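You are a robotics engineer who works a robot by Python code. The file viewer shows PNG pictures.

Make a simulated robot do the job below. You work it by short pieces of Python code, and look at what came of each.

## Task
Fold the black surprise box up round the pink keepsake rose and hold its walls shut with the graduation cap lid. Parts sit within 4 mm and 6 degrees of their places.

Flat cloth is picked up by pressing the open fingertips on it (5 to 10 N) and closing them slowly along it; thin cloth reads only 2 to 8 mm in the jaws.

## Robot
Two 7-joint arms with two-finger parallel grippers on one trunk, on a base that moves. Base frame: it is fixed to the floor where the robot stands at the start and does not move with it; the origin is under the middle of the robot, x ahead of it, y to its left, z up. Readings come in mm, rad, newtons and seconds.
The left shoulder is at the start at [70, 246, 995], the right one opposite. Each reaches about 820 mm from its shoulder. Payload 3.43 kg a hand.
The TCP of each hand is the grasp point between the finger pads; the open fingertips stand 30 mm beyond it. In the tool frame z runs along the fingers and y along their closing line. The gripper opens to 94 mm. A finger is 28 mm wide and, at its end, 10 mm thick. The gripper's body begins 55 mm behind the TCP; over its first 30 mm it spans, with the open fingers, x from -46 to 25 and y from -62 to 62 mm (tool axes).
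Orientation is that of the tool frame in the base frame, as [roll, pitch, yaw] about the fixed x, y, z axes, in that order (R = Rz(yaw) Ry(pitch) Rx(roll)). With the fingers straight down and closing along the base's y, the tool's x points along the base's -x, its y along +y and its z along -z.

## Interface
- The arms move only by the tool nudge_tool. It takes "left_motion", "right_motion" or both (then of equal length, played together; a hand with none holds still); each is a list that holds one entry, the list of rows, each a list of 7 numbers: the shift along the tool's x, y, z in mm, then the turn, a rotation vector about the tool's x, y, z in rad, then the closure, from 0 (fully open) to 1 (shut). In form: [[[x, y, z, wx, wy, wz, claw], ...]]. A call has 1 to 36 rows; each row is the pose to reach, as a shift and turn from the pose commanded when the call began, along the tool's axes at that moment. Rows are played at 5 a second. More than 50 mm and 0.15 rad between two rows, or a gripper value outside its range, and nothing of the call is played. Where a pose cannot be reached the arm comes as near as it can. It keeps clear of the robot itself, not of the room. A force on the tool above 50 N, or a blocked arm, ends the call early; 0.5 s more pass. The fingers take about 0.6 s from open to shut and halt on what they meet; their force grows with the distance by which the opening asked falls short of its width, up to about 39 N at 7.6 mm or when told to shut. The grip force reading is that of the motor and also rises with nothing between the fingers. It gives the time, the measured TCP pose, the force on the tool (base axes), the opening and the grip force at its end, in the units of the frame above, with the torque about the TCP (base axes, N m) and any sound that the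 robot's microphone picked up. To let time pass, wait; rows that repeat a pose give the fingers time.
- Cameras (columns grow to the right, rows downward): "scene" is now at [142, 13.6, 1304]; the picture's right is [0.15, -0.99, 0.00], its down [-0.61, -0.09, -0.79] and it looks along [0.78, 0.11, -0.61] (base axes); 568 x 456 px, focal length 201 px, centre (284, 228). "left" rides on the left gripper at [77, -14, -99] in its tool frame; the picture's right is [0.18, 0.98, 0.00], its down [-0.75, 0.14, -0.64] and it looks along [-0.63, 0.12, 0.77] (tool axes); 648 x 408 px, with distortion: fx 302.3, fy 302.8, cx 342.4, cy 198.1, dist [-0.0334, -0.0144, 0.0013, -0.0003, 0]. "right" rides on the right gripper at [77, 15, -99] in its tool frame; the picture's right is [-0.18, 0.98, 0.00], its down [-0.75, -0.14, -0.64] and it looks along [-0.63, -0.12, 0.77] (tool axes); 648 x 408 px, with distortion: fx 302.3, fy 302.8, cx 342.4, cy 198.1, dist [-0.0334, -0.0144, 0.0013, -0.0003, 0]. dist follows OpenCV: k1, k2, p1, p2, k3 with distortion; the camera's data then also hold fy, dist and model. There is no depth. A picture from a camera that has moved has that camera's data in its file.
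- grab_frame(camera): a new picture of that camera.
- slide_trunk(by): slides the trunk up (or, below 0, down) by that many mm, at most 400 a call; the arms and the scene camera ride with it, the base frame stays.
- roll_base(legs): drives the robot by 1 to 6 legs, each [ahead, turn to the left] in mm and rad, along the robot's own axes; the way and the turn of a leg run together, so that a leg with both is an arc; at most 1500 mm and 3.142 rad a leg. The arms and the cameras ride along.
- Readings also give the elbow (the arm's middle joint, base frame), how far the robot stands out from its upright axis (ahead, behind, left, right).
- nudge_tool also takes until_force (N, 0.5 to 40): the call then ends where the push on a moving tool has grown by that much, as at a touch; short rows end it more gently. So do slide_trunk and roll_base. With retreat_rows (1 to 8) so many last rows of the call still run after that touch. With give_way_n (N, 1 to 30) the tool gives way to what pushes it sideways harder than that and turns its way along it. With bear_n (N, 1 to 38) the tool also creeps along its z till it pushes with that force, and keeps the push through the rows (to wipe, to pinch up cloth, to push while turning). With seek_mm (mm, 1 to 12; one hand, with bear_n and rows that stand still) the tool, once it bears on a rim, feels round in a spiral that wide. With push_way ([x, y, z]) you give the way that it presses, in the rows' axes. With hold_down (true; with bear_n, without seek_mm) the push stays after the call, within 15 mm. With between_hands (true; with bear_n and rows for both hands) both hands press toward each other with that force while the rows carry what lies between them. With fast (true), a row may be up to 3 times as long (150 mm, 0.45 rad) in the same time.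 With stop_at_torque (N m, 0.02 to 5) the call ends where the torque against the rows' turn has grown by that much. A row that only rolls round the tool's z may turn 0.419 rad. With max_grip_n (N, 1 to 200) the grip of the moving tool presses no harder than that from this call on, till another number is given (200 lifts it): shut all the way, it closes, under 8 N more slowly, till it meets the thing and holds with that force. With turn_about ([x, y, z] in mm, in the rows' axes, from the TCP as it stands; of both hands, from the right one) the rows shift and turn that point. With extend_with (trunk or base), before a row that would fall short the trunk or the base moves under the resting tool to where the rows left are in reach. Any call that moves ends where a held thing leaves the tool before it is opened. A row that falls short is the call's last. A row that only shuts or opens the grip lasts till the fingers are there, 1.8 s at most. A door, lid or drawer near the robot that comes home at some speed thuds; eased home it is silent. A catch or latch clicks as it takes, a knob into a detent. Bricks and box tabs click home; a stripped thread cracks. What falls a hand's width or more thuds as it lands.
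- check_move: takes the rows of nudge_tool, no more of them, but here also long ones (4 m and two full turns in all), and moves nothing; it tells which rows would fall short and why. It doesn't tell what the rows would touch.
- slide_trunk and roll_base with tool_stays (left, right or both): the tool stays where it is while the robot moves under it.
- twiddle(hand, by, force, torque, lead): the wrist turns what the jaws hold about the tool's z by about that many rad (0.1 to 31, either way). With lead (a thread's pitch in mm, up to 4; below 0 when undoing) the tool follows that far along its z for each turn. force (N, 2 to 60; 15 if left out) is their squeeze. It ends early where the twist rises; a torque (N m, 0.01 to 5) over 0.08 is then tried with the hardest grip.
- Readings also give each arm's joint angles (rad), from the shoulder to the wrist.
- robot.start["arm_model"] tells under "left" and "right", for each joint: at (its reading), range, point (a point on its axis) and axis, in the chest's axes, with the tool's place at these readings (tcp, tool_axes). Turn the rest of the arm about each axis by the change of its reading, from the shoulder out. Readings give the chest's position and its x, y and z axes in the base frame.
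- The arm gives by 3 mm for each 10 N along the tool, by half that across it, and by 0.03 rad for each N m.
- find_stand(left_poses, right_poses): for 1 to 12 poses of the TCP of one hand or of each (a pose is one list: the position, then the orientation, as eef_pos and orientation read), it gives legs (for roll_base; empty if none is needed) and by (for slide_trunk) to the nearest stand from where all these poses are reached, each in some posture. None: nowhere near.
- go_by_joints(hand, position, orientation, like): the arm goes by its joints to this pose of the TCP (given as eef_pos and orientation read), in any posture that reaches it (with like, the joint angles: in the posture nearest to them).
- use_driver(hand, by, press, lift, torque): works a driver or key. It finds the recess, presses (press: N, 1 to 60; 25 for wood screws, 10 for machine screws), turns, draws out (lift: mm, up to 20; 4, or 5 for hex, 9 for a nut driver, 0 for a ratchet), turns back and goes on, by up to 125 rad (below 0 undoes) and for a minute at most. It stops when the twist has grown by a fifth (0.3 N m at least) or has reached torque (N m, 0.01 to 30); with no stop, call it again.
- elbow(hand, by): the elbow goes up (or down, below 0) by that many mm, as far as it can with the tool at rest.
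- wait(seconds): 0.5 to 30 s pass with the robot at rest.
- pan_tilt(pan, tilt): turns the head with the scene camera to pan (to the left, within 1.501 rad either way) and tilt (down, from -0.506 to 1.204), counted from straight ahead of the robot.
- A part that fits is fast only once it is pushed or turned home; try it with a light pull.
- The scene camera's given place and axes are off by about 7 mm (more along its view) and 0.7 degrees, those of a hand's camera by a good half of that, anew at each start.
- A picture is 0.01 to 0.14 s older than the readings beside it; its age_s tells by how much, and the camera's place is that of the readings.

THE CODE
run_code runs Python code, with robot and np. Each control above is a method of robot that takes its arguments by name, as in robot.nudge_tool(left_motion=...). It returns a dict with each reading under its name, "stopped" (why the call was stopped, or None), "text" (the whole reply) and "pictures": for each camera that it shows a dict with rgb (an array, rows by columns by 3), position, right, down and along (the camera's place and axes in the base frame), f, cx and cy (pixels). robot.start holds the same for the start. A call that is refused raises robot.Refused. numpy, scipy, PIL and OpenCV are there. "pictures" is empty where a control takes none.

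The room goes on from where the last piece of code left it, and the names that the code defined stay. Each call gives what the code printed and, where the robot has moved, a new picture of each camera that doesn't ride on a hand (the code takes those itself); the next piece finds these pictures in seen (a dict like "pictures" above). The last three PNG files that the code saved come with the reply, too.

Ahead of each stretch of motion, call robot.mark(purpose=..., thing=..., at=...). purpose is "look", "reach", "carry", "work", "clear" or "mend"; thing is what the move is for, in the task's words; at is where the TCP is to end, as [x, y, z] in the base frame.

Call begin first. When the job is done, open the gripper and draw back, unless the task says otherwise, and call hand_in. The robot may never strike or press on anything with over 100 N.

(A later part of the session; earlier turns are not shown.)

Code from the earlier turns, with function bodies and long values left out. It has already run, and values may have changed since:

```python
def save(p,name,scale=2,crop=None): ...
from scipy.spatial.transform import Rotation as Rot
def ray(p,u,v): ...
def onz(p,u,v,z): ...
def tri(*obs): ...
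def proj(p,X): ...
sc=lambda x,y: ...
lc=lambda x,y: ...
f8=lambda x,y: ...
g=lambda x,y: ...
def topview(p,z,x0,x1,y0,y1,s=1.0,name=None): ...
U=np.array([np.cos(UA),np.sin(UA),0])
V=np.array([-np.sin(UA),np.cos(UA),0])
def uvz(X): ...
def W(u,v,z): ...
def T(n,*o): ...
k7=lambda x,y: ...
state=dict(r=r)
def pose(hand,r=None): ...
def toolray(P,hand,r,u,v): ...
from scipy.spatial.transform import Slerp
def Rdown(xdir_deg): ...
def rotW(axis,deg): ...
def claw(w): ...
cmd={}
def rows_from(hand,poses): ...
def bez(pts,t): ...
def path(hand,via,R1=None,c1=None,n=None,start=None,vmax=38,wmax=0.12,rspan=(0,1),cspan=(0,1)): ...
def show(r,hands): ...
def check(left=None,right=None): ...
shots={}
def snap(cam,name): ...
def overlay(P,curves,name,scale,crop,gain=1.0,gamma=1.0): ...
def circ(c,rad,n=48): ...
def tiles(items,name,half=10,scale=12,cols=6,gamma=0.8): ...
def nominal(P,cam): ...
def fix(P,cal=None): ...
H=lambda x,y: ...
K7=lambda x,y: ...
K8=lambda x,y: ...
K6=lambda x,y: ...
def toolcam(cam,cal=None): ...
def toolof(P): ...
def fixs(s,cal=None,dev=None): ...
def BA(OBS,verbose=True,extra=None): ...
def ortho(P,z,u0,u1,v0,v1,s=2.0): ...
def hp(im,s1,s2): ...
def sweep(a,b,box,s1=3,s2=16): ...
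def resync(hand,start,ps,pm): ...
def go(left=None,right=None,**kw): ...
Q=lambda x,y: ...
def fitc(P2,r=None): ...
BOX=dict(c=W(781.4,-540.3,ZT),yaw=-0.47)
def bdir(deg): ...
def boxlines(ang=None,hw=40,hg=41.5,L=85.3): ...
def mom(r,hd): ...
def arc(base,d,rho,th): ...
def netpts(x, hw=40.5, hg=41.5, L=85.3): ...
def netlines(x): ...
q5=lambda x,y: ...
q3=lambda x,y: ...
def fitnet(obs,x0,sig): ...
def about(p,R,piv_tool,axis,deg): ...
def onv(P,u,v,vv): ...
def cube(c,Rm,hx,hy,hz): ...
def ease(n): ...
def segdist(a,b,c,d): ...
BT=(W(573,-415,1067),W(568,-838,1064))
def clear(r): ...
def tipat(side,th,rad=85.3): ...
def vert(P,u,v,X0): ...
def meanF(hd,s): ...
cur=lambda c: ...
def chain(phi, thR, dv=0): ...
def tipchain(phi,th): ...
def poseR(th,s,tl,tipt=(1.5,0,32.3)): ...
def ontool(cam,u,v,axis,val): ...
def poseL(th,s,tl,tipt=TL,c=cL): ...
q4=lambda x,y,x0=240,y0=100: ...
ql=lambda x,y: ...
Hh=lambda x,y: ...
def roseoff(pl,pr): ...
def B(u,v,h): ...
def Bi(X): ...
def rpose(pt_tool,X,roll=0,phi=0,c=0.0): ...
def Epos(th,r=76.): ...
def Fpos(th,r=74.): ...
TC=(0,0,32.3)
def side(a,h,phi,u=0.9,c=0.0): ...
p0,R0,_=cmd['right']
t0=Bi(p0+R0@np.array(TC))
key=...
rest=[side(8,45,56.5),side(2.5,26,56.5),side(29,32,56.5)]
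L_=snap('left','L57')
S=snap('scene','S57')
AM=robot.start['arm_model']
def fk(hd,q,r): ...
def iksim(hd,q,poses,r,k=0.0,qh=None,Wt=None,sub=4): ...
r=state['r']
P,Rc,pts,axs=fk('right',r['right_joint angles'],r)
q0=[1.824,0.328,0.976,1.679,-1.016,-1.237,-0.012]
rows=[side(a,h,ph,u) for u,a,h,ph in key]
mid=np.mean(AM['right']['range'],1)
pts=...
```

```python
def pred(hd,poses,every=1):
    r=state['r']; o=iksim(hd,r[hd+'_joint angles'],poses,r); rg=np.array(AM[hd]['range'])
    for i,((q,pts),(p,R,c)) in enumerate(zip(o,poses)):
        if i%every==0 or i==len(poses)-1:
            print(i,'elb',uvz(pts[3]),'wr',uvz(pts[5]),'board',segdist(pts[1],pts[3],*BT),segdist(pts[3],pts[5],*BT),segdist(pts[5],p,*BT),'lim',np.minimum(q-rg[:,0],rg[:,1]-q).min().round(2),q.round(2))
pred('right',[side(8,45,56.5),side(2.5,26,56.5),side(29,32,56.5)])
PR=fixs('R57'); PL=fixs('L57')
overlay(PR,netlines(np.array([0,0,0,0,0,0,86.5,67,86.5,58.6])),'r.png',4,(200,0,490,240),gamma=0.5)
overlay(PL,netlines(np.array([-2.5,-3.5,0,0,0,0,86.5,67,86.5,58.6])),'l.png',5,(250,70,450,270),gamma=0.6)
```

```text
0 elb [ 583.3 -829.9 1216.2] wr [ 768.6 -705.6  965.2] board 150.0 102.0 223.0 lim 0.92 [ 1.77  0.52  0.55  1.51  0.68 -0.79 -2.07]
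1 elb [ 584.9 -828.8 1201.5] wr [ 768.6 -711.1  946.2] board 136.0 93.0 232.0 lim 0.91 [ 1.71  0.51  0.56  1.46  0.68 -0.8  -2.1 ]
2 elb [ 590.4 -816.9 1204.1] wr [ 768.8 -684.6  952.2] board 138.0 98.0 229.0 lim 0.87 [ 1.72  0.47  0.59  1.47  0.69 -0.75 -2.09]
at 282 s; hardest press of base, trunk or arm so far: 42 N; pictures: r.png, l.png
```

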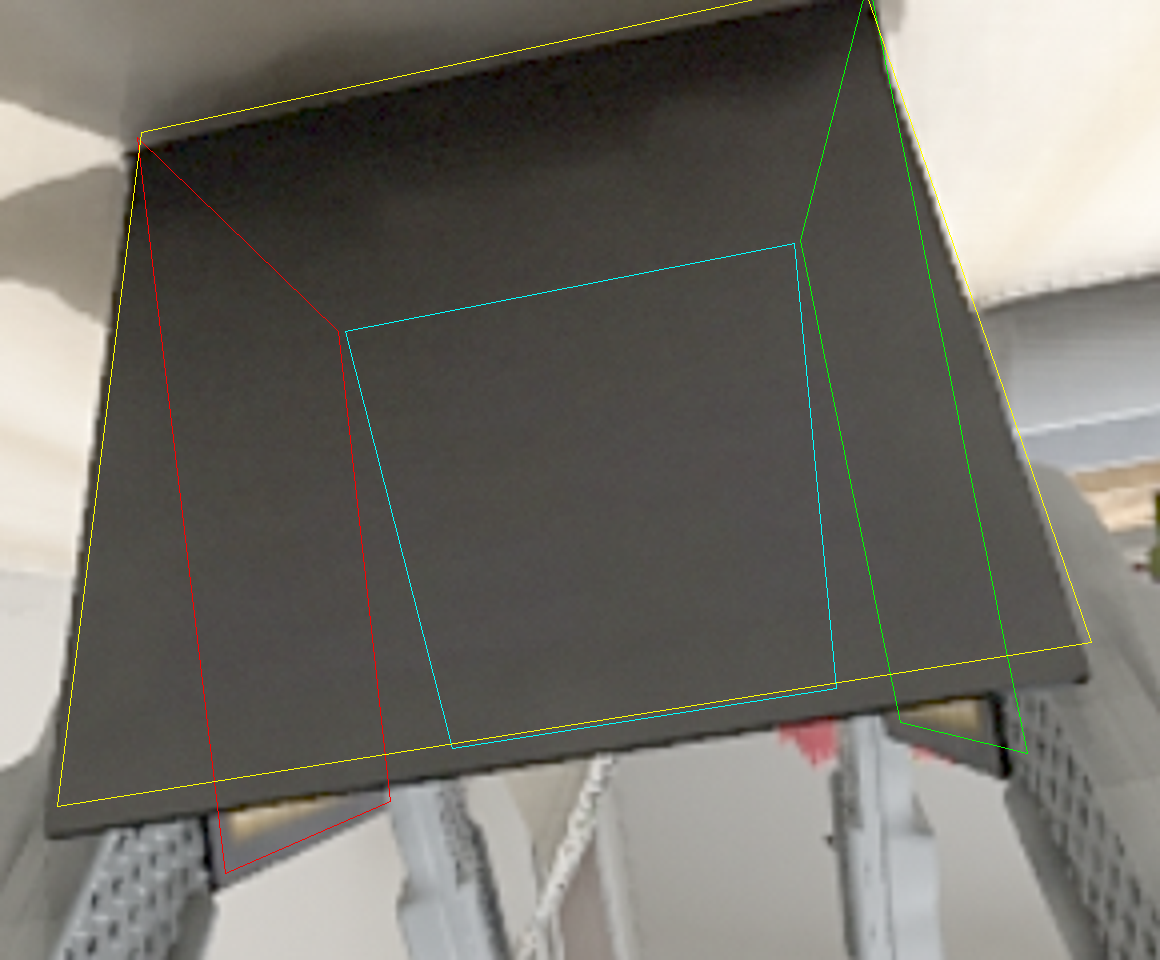

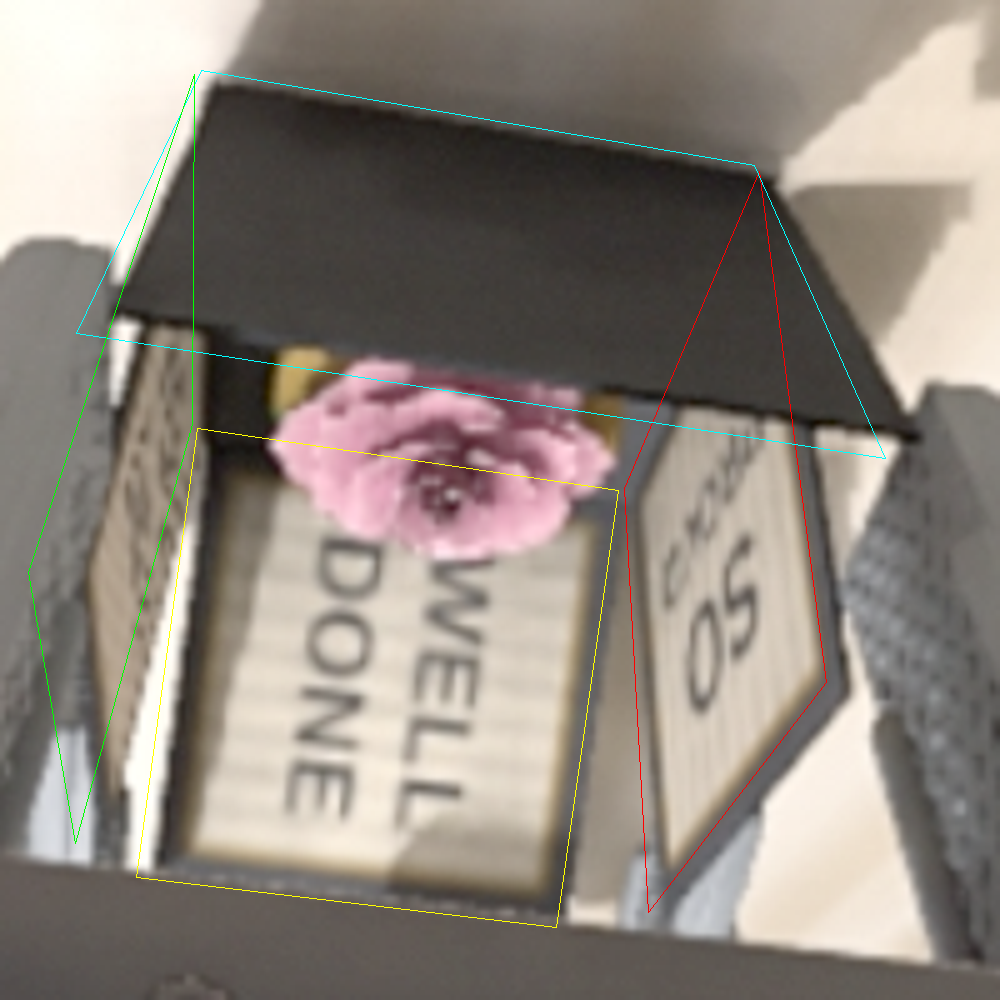

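```python
qa=lambda x,y:q4(x,y,200,0); qb=lambda x,y:np.array((250+x/5-.5,70+y/5-.5))
obs=[(PR,'Rh+',qa(125,153)),(PR,'Rt+',qa(45,830)),(PR,'Rt-',qa(1088,672)),(PR,'Ft-',qa(213,889)),(PR,'Nt+',qa(1008,777)),(PR,'Ft+',qa(392,809)),(PR,'Nt-',qa(888,728))]
xR=fitnet(obs,np.array([0,0,0,0,0,0,86.5,67,86.5,58.6]),np.array([5,5,3,1,1,3,3,1,3,1.]))
obsL=[(PL,'Lt+',qb(112,313)),(PL,'Lt-',qb(920,437)),(PL,'Lh+',qb(220,85)),(PL,'Lh-',qb(772,178)),(PL,'Ft+',qb(850,692)),(PL,'Ft-',qb(665,920))]
xL=fitnet(obsL,np.array([-2,-3,0,0,0,0,86.5,67,86.5,58.6]),np.array([5,5,2,1,1,3,3,4,3,1.]))
p,R=pose('right'); o=netpts(xR)
for k in('Rh+','Rh-','Rt+','Rt-','Ft-','Nt+'): print(k,(R.T@(o[k]-p)).round(1),Bi(o[k]))
print('tip centre',Bi(p+R@np.array(TC)),'cam',Bi(PR['position']))
pt,Rt=toolof(shots['R57']); print(Bi(pt+Rt@np.array(TC)))
```

```text
fit [ 0.8 -1.3  1.5 -0.5 -0.2  0.3 86.1 67.  87.8 58.1] res [[1.6, -1.2], [-0.5, 1.4], [-0.6, -0.7], [0.9, 0.8], [-0.3, -0.7], [-1.3, -0.1], [0.4, 0.6]]
fit [ 0.4 -5.4  0.2 -0.2  0.1 -0.  86.3 64.5 86.5 58.6] res [[-0.2, -0.1], [0.3, 0.2], [0.3, -0.1], [-0.4, 0.0], [-0.2, -0.1], [0.2, -0.1]]
Rh+ [ 59.5 -40.2  55.2] [ 41.6 -42.6   2. ]
Rh- [60.2 40.8 55.5] [-39.4 -43.1   1.8]
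Rt+ [ 24.2 -39.6 -22.4] [ 41.6 -86.9  74.9]
Rt- [ 24.8  41.3 -22.1] [-39.4 -87.4  74.6]
Ft- [-11.9 -46.2   8.9] [ 48.1 -40.7  87.1]
Nt+ [-11.3  45.9   9.1] [-44.  -41.3  87. ]
tip centre [  1.7 -28.3  64.3] cam [ -11.  -177.8   70.2]
[  1.5 -28.4  63. ]
at 282 s; hardest press of base, trunk or arm so far: 42 N; pictures: none, as the robot has not moved
```

```python
BOX['c']=BOX['c']+0.8*U-1.3*V
p0,R0,_=cmd['right']; t0=Bi(p0+R0@np.array(TC)); print(t0)
a0,h0=t0[1]+41.5,t0[2]
rows=[side(a0+(2.5-a0)*e,h0+(27.5-h0)*e,56+0.5*e,u=t0[0]+(-0.7-t0[0])*e) for e in ease(6)]
robot.mark(purpose='reach',thing='right wall of the black surprise box',at=rows[-1][0].tolist())
r=go(right=rows,until_force=5); clear(r); print(uvz(r['left_contact_force']))
p,R=pose('right'); print('tip',Bi(p+R@np.array(TC)))
R_=snap('right','R58'); L_=snap('left','L58'); S=snap('scene','S58')
overlay(fixs('R58'),netlines(np.array([0,0,0,0,0,0,83,65,83,58.2])),'r.png',2,(0,0,648,408),gamma=0.7); save(L_,'l.png',2); save(S,'s.png',6,(240,220,440,320))
```

```text
[  0.1 -27.7  64. ]
right uvz [ 770.1 -552.3  842.5] err [ 0.7  1.7 -0.3] rot err [-0.24  0.24  0.41] F [-0.   1.2  0.9] w 94.0 gf 0.0 elb [ 583.9 -828.4 1204.6] q [1.707, 0.51, 0.56, 1.45, 0.681, -0.815, -2.089]
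stopped None ["right joints allow a turn about the tool's z of: [5.236, -1.92]", 'hardest press of base, trunk or arm so far: 42 N'] chest z 1193.7 t 284.2
left board clearance (axis): upper 317.0 fore 205.0 hand 207.0
right board clearance (axis): upper 140.0 fore 95.0 hand 232.0
[-0.  -1.1  0.3]
tip [ -0.3 -37.4  27.1]
at 284 s; hardest press of base, trunk or arm so far: 42 N; pictures: scene, r.png, l.png, s.png
```

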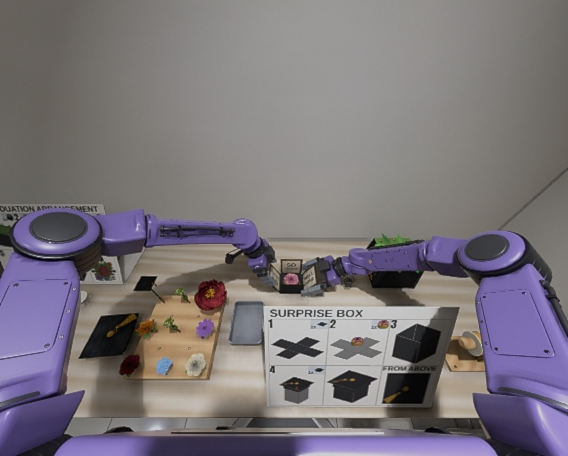

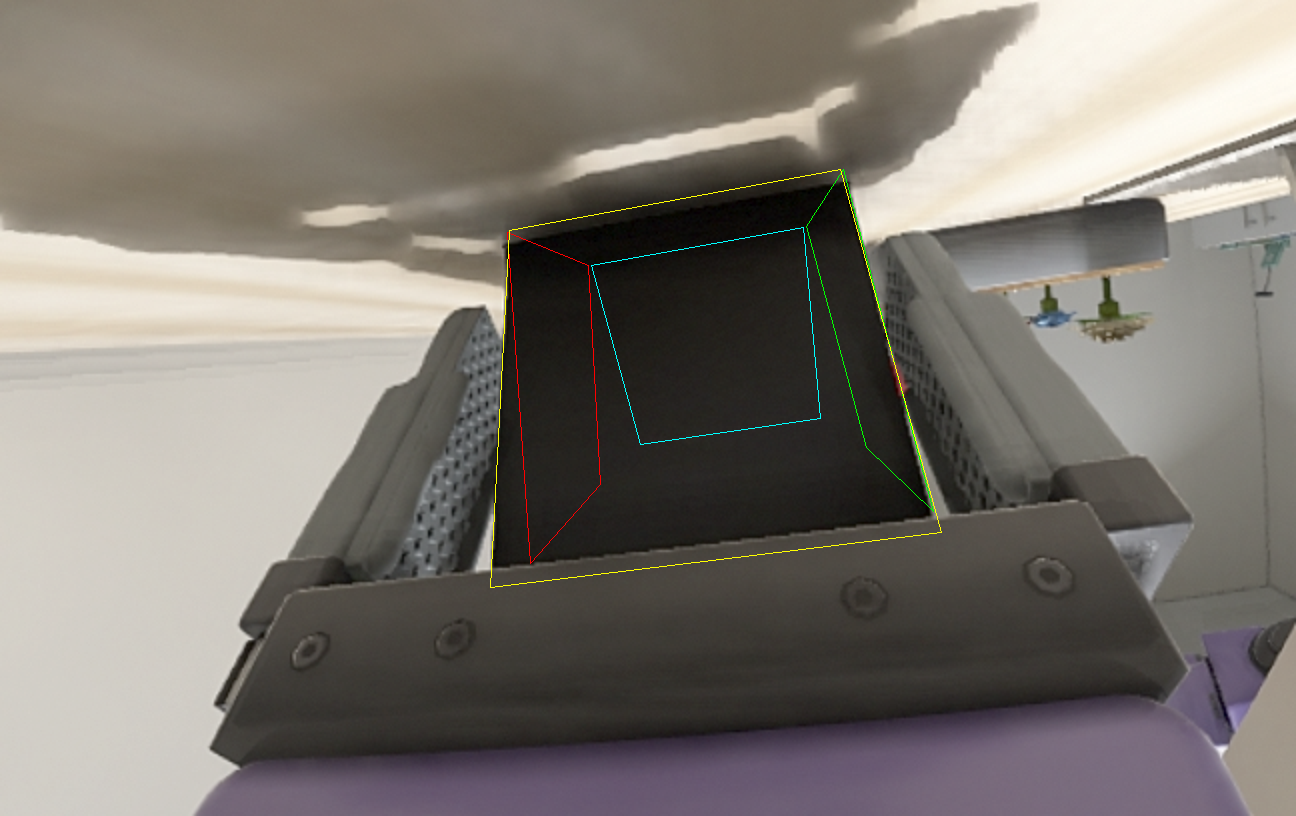

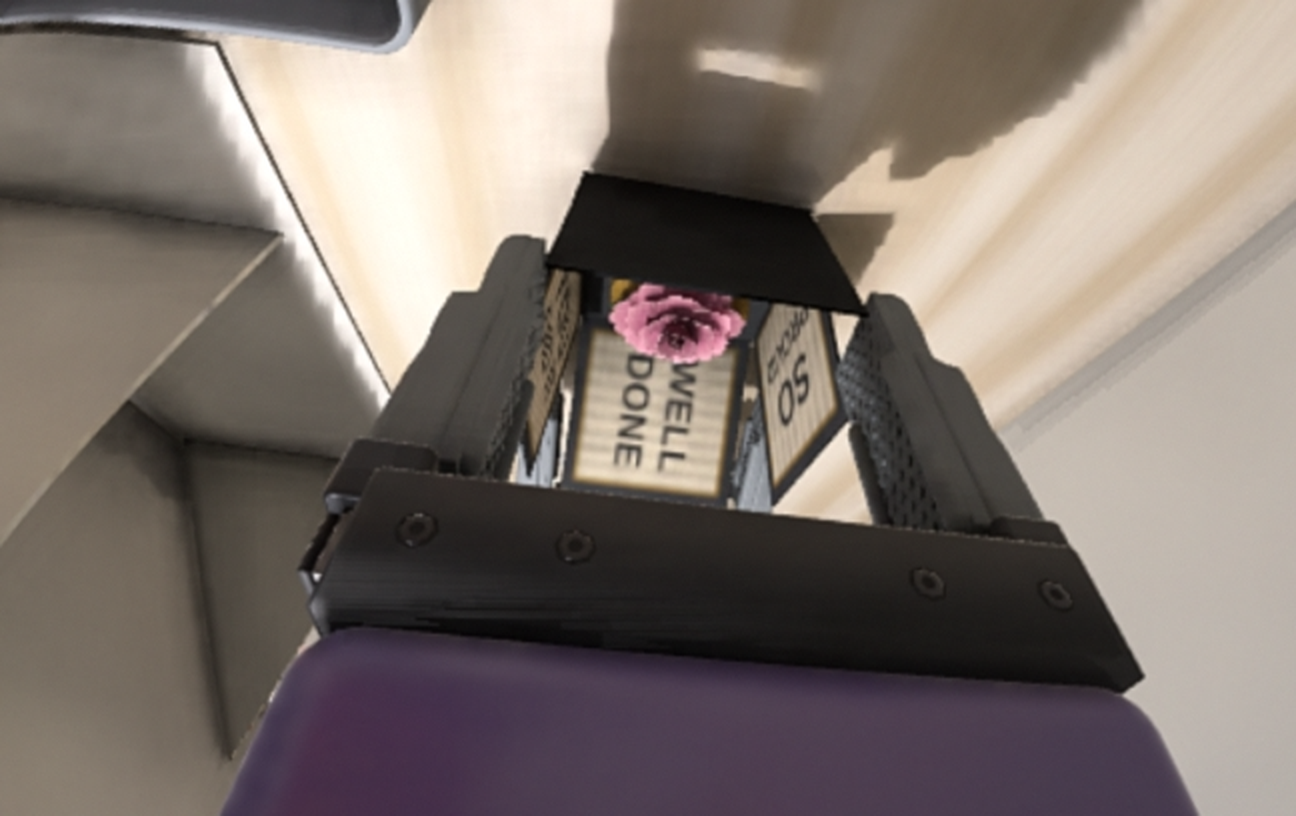

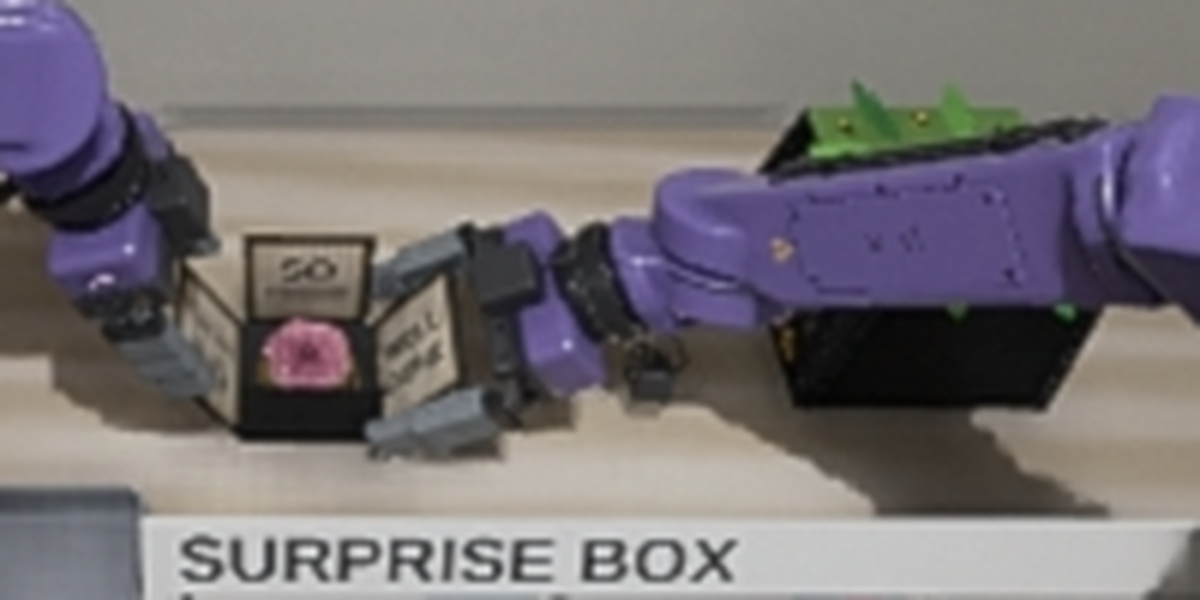

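```python
p0,R0,_=cmd['right']
robot.mark(purpose='work',thing='right wall of the black surprise box',at=p0.tolist())
r=go(right=[(p0,R0,claw(75))],max_grip_n=5); print(uvz(r['left_contact_force']))
R_=snap('right','R59'); L_=snap('left','L59')
overlay(fixs('R59'),netlines(np.array([0,0,2.5,0,0,0,93,65,93,58.2])),'r.png',2,(0,0,648,408),gamma=0.7); save(L_,'l.png',2)
```

```text
right uvz [ 769.9 -552.2  842.3] err [ 0.5  1.7 -0.5] rot err [-0.24  0.24  0.47] F [-1.  -0.7  0.4] w 85.4 gf 5.1 elb [ 587.6 -829.9 1203.4] q [1.705, 0.51, 0.562, 1.45, 0.681, -0.813, -2.091]
stopped None ["right joints allow a turn about the tool's z of: [5.236, -1.92]", 'hardest press of base, trunk or arm so far: 42 N'] chest z 1193.7 t 285.7
[ 0.8 -0.4  0. ]
at 286 s; hardest press of base, trunk or arm so far: 42 N; pictures: scene, r.png, l.png
```

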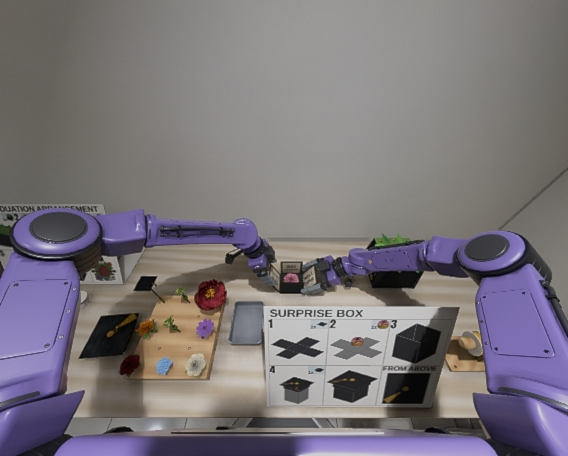

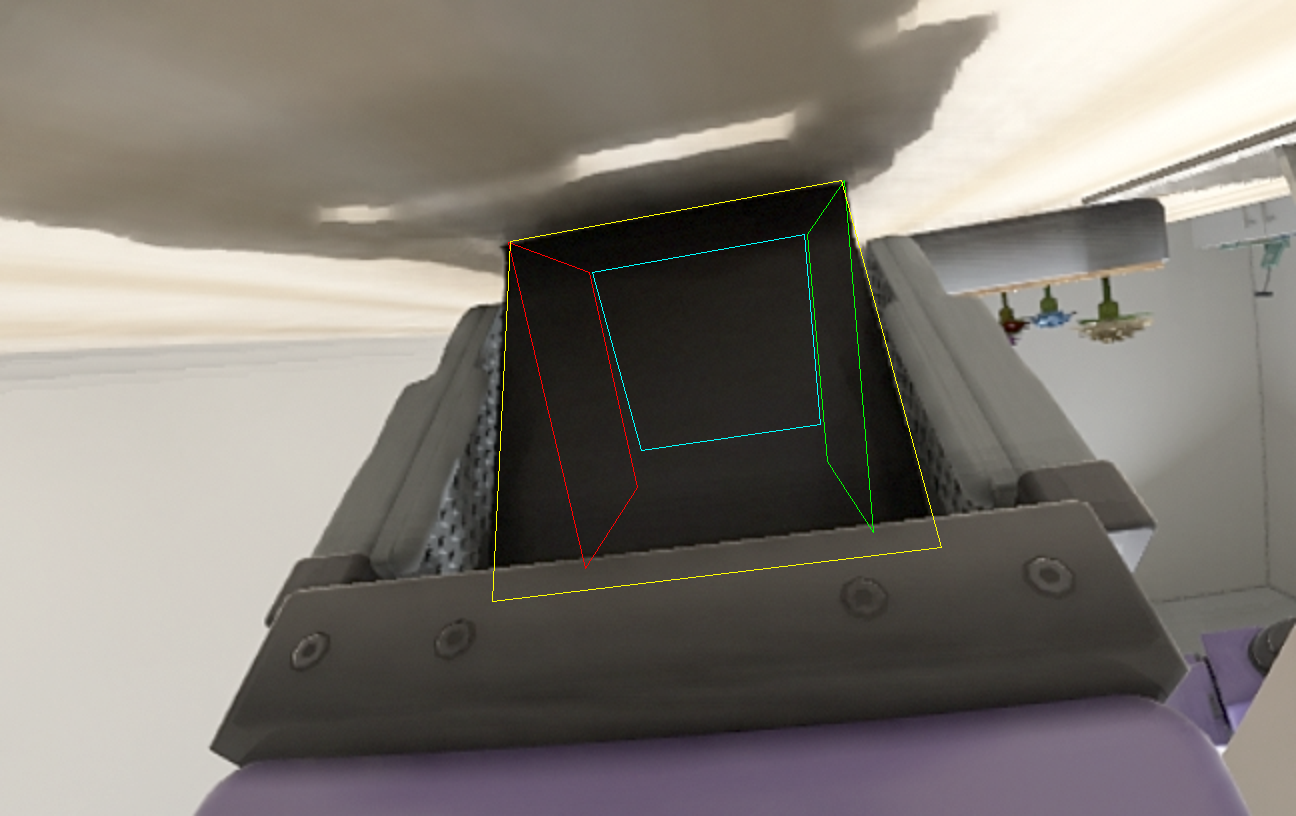

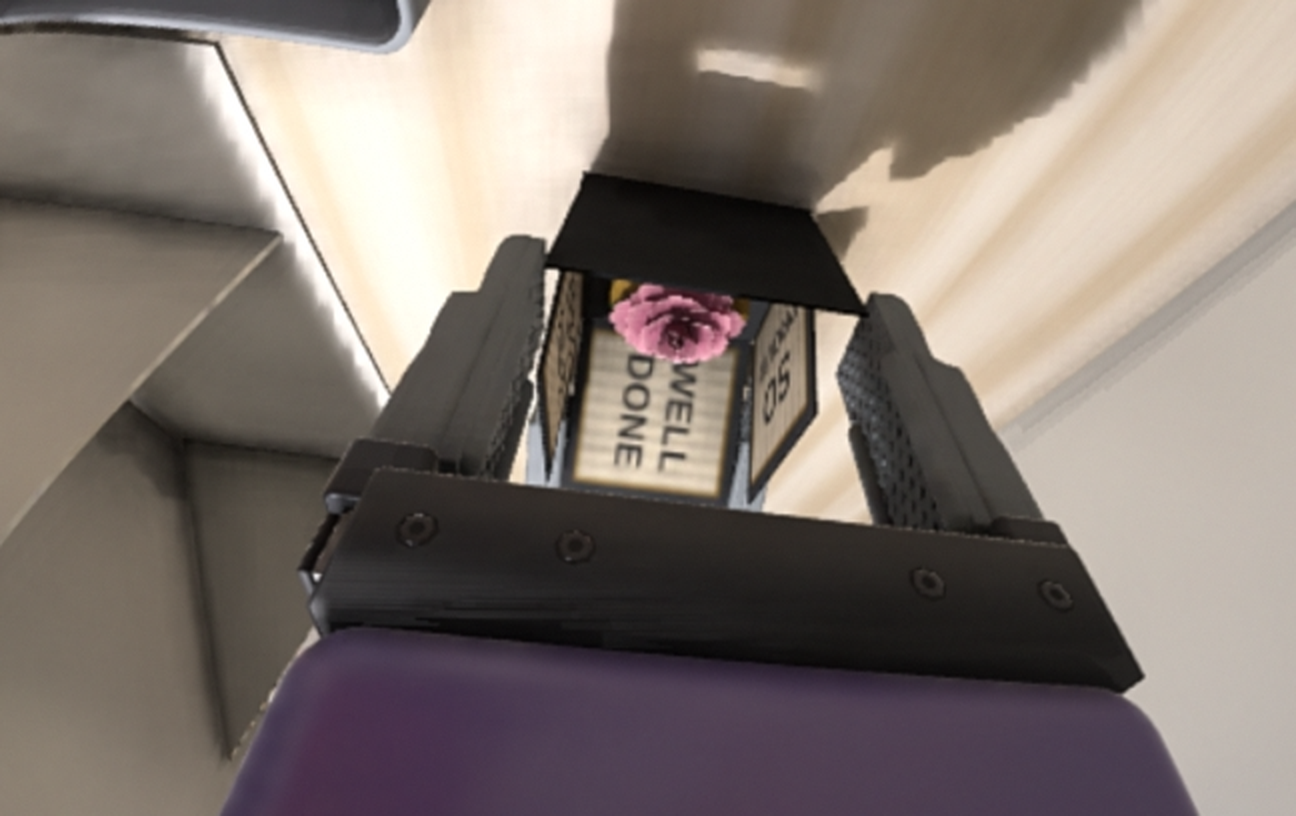

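```python
g=robot.grab_frame(camera='left'); print([k for k in g.keys()]); print(g['text'][:600])
L_=snap('left','L60'); R_=snap('right','R60')
PL=fixs('L60')
overlay(PL,[],'l.png',6,(255,110,445,270),gamma=0.6)
overlay(fixs('R60'),[],'r.png',4,(200,60,520,310),gamma=0.45)
```

```text
['stopped', 'text', 'taken', 'pictures']
taken
at 286 s; hardest press of base, trunk or arm so far: 42 N; pictures: l.png, r.png
```

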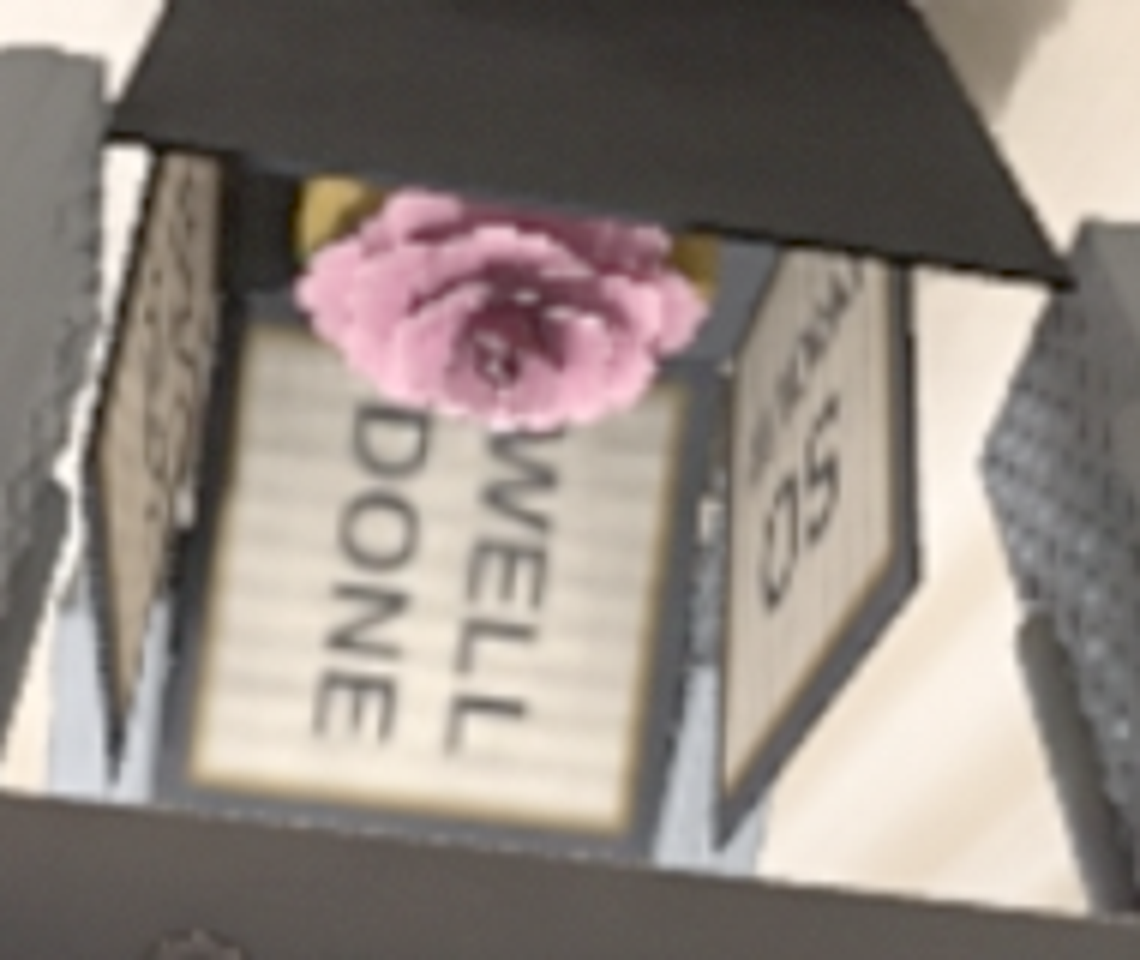

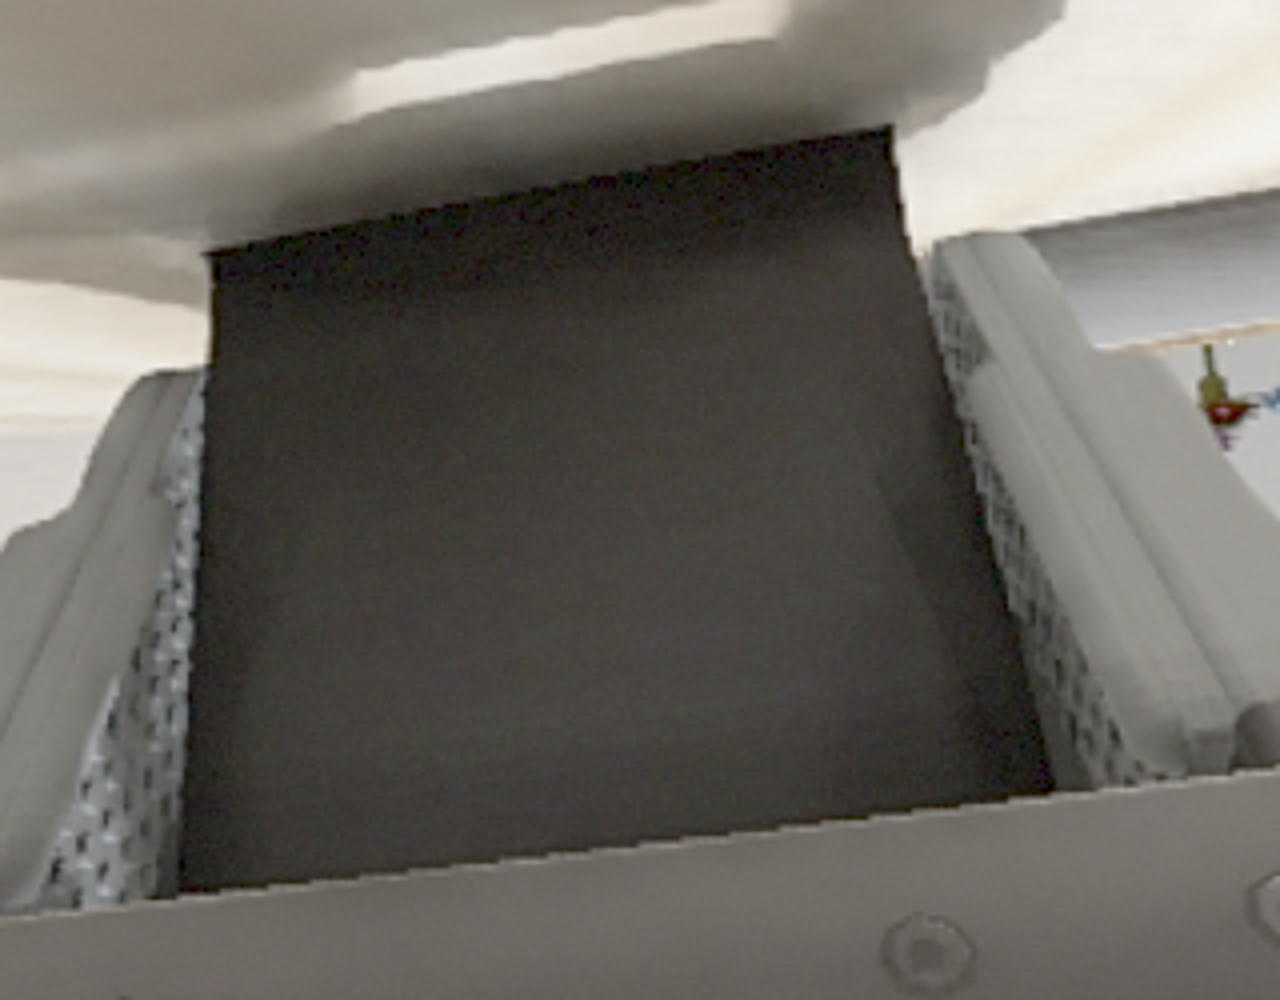

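```python
qc=lambda x,y:np.array((255+x/6-.5,110+y/6-.5))
obsL=[(PL,'Lt+',qc(104,137)),(PL,'Lt-',qc(1078,285)),(PL,'Lh+',Hh(585,173)),(PL,'Lh-',Hh(809,210)),(PL,'Ft+',qc(920,580)),(PL,'Ft-',qc(720,850)),(PL,'Nt-',qc(85,458)),(PL,'Nt+',qc(114,785))]
xL=fitnet(obsL,np.array([-0.4,-4,0,0,0,0,90,64.5,90,58.6]),np.array([5,5,2,1,1,3,5,4,5,1.]))
o=netpts(xL); print({k:Bi(o[k]).tolist() for k in('Ft+','Nt-','Ft-','Nt+')})
print('hinge width in right cam', [ontool('right',*(np.array((200,60))+np.array(xy)/4-.5),2,z).round(1) for xy,z in(((206,253),29),((893,124),29))])
```

```text
fit [-0.7 -3.8  0.  -0.2  0.3 -0.2 91.1 64.9 89.4 58.6] res [[-0.0, -0.2], [-0.3, 0.1], [1.3, -0.6], [-0.8, -0.4], [0.3, -0.6], [-0.3, 0.7], [-0.2, 1.1], [0.0, -0.1]]
{'Ft+': [39.8, 36.8, 85.0], 'Nt-': [-42.5, 37.0, 85.4], 'Ft-': [39.5, -44.2, 85.2], 'Nt+': [-42.7, -44.0, 85.7]}
hinge width in right cam [array([ 27.1, -37. ,  29. ]), array([27.7, 38.3, 29. ])]
at 286 s; hardest press of base, trunk or arm so far: 42 N; pictures: none, as the robot has not moved
```

```python
pl,Rl,_=cmd['left']; pr,Rr,_=cmd['right']
r=go(left=[(pl,Rl,claw(66))],right=[(pr,Rr,claw(66))],max_grip_n=10)
R_=snap('right','R61'); L_=snap('left','L61')
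overlay(fixs('R61'),netlines(np.array([0,0,2.5,0,0,0,93,65,93,58.2])),'r.png',2,(0,0,648,408),gamma=0.7); save(L_,'l.png',2)
```

```text
left uvz [ 770.8 -413.   902.2] err [ 1.6 -0.3 -0.6] rot err [-0.05  0.06  0.17] F [-0.7  0.5 -0.2] w 80.7 gf 10.4 elb [ 599.4 -110.1 1244. ] q [1.827, 0.426, 0.922, 1.604, -0.824, -0.88, -0.48]
right uvz [ 770.  -552.3  842.3] err [ 0.5  1.6 -0.5] rot err [-0.24  0.24  0.47] F [-0.8 -0.2  0.3] w 84.7 gf 10.3 elb [ 587.6 -829.9 1203.4] q [1.705, 0.51, 0.562, 1.449, 0.681, -0.815, -2.091]
stopped None ["left joints allow a turn about the tool's z of: [2.793, -4.712]", "right joints allow a turn about the tool's z of: [5.236, -1.92]", 'hardest press of base, trunk or arm so far: 42 N'] chest z 1193.7 t 286.3
at 286 s; hardest press of base, trunk or arm so far: 42 N; pictures: scene, r.png, l.png
```

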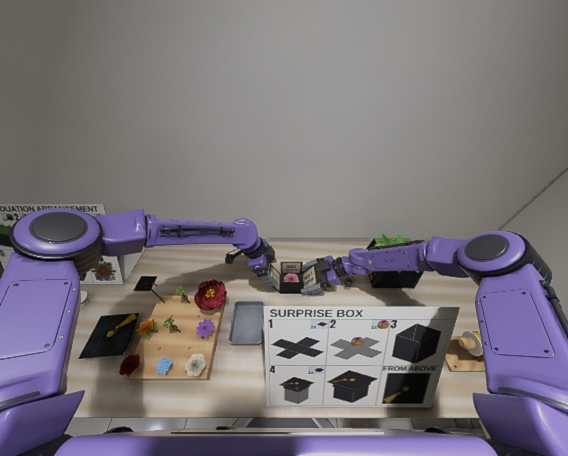

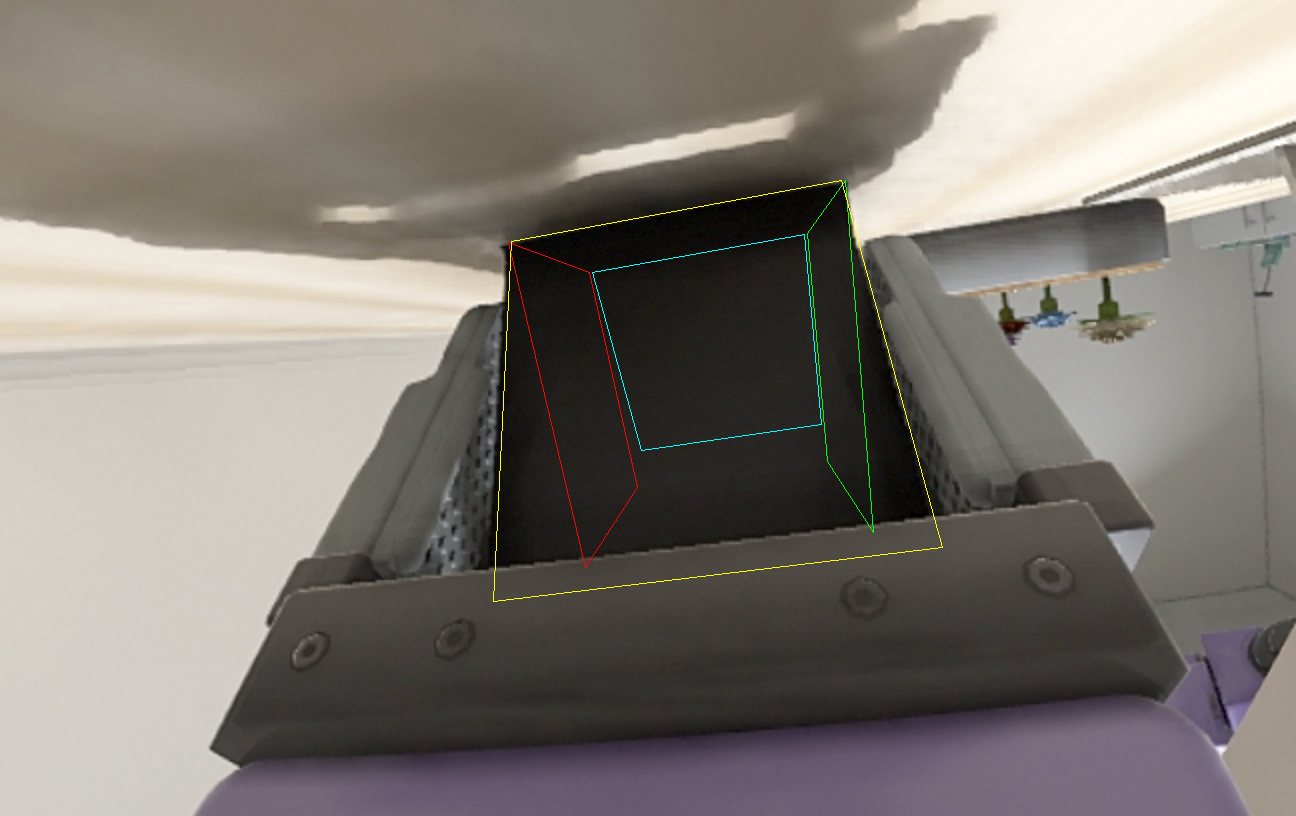

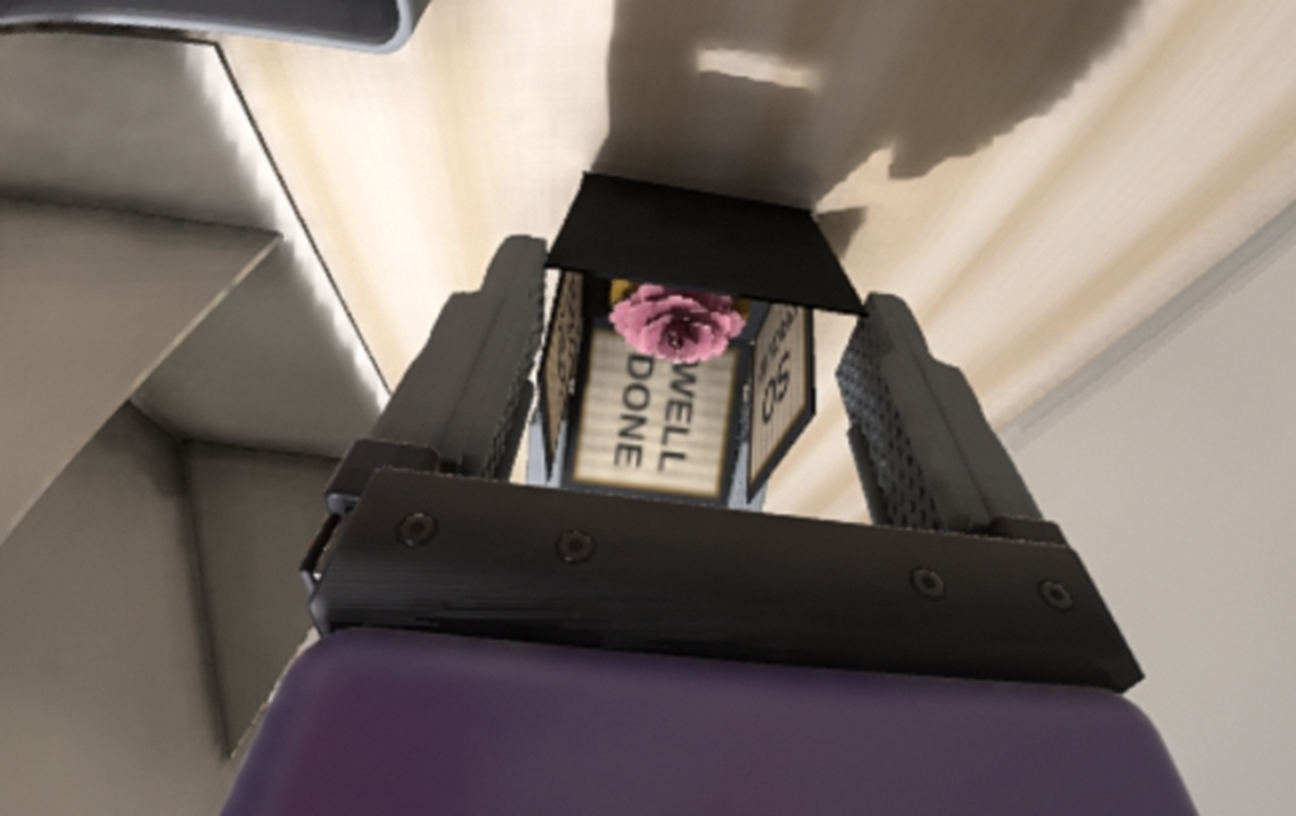

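```python
def fingerlines(p,R,w):
    out=[]
    for sg in(1,-1):
        out.append(np.array([p+R@np.array(x) for x in((-13,sg*w/2,-55),(-13,sg*w/2,32.3),(13,sg*w/2,32.3),(13,sg*w/2,-55))]))
    return out
pL,RL_=pose('left')
overlay(fixs('R56'),fingerlines(pL+2*U+3*V,RL_,81),'r.png',7,(285,160,455,290),gamma=0.8)
overlay(fixs('R56'),[],'r2.png',7,(285,160,455,290),gamma=0.8)
TCm=toolcam('right'); TCm['rgb']=shots['R49']['rgb']
cur=fingerlines(np.zeros(3),np.eye(3),94)+[np.array([(-13,sg*47,z),(13,sg*47,z)]) for sg in(1,-1) for z in(10,-10,-30)]
overlay(TCm,cur,'l.png',3,(120,90,600,320),gamma=0.7)
```

```text
at 286 s; hardest press of base, trunk or arm so far: 42 N; pictures: r.png, r2.png, l.png
```

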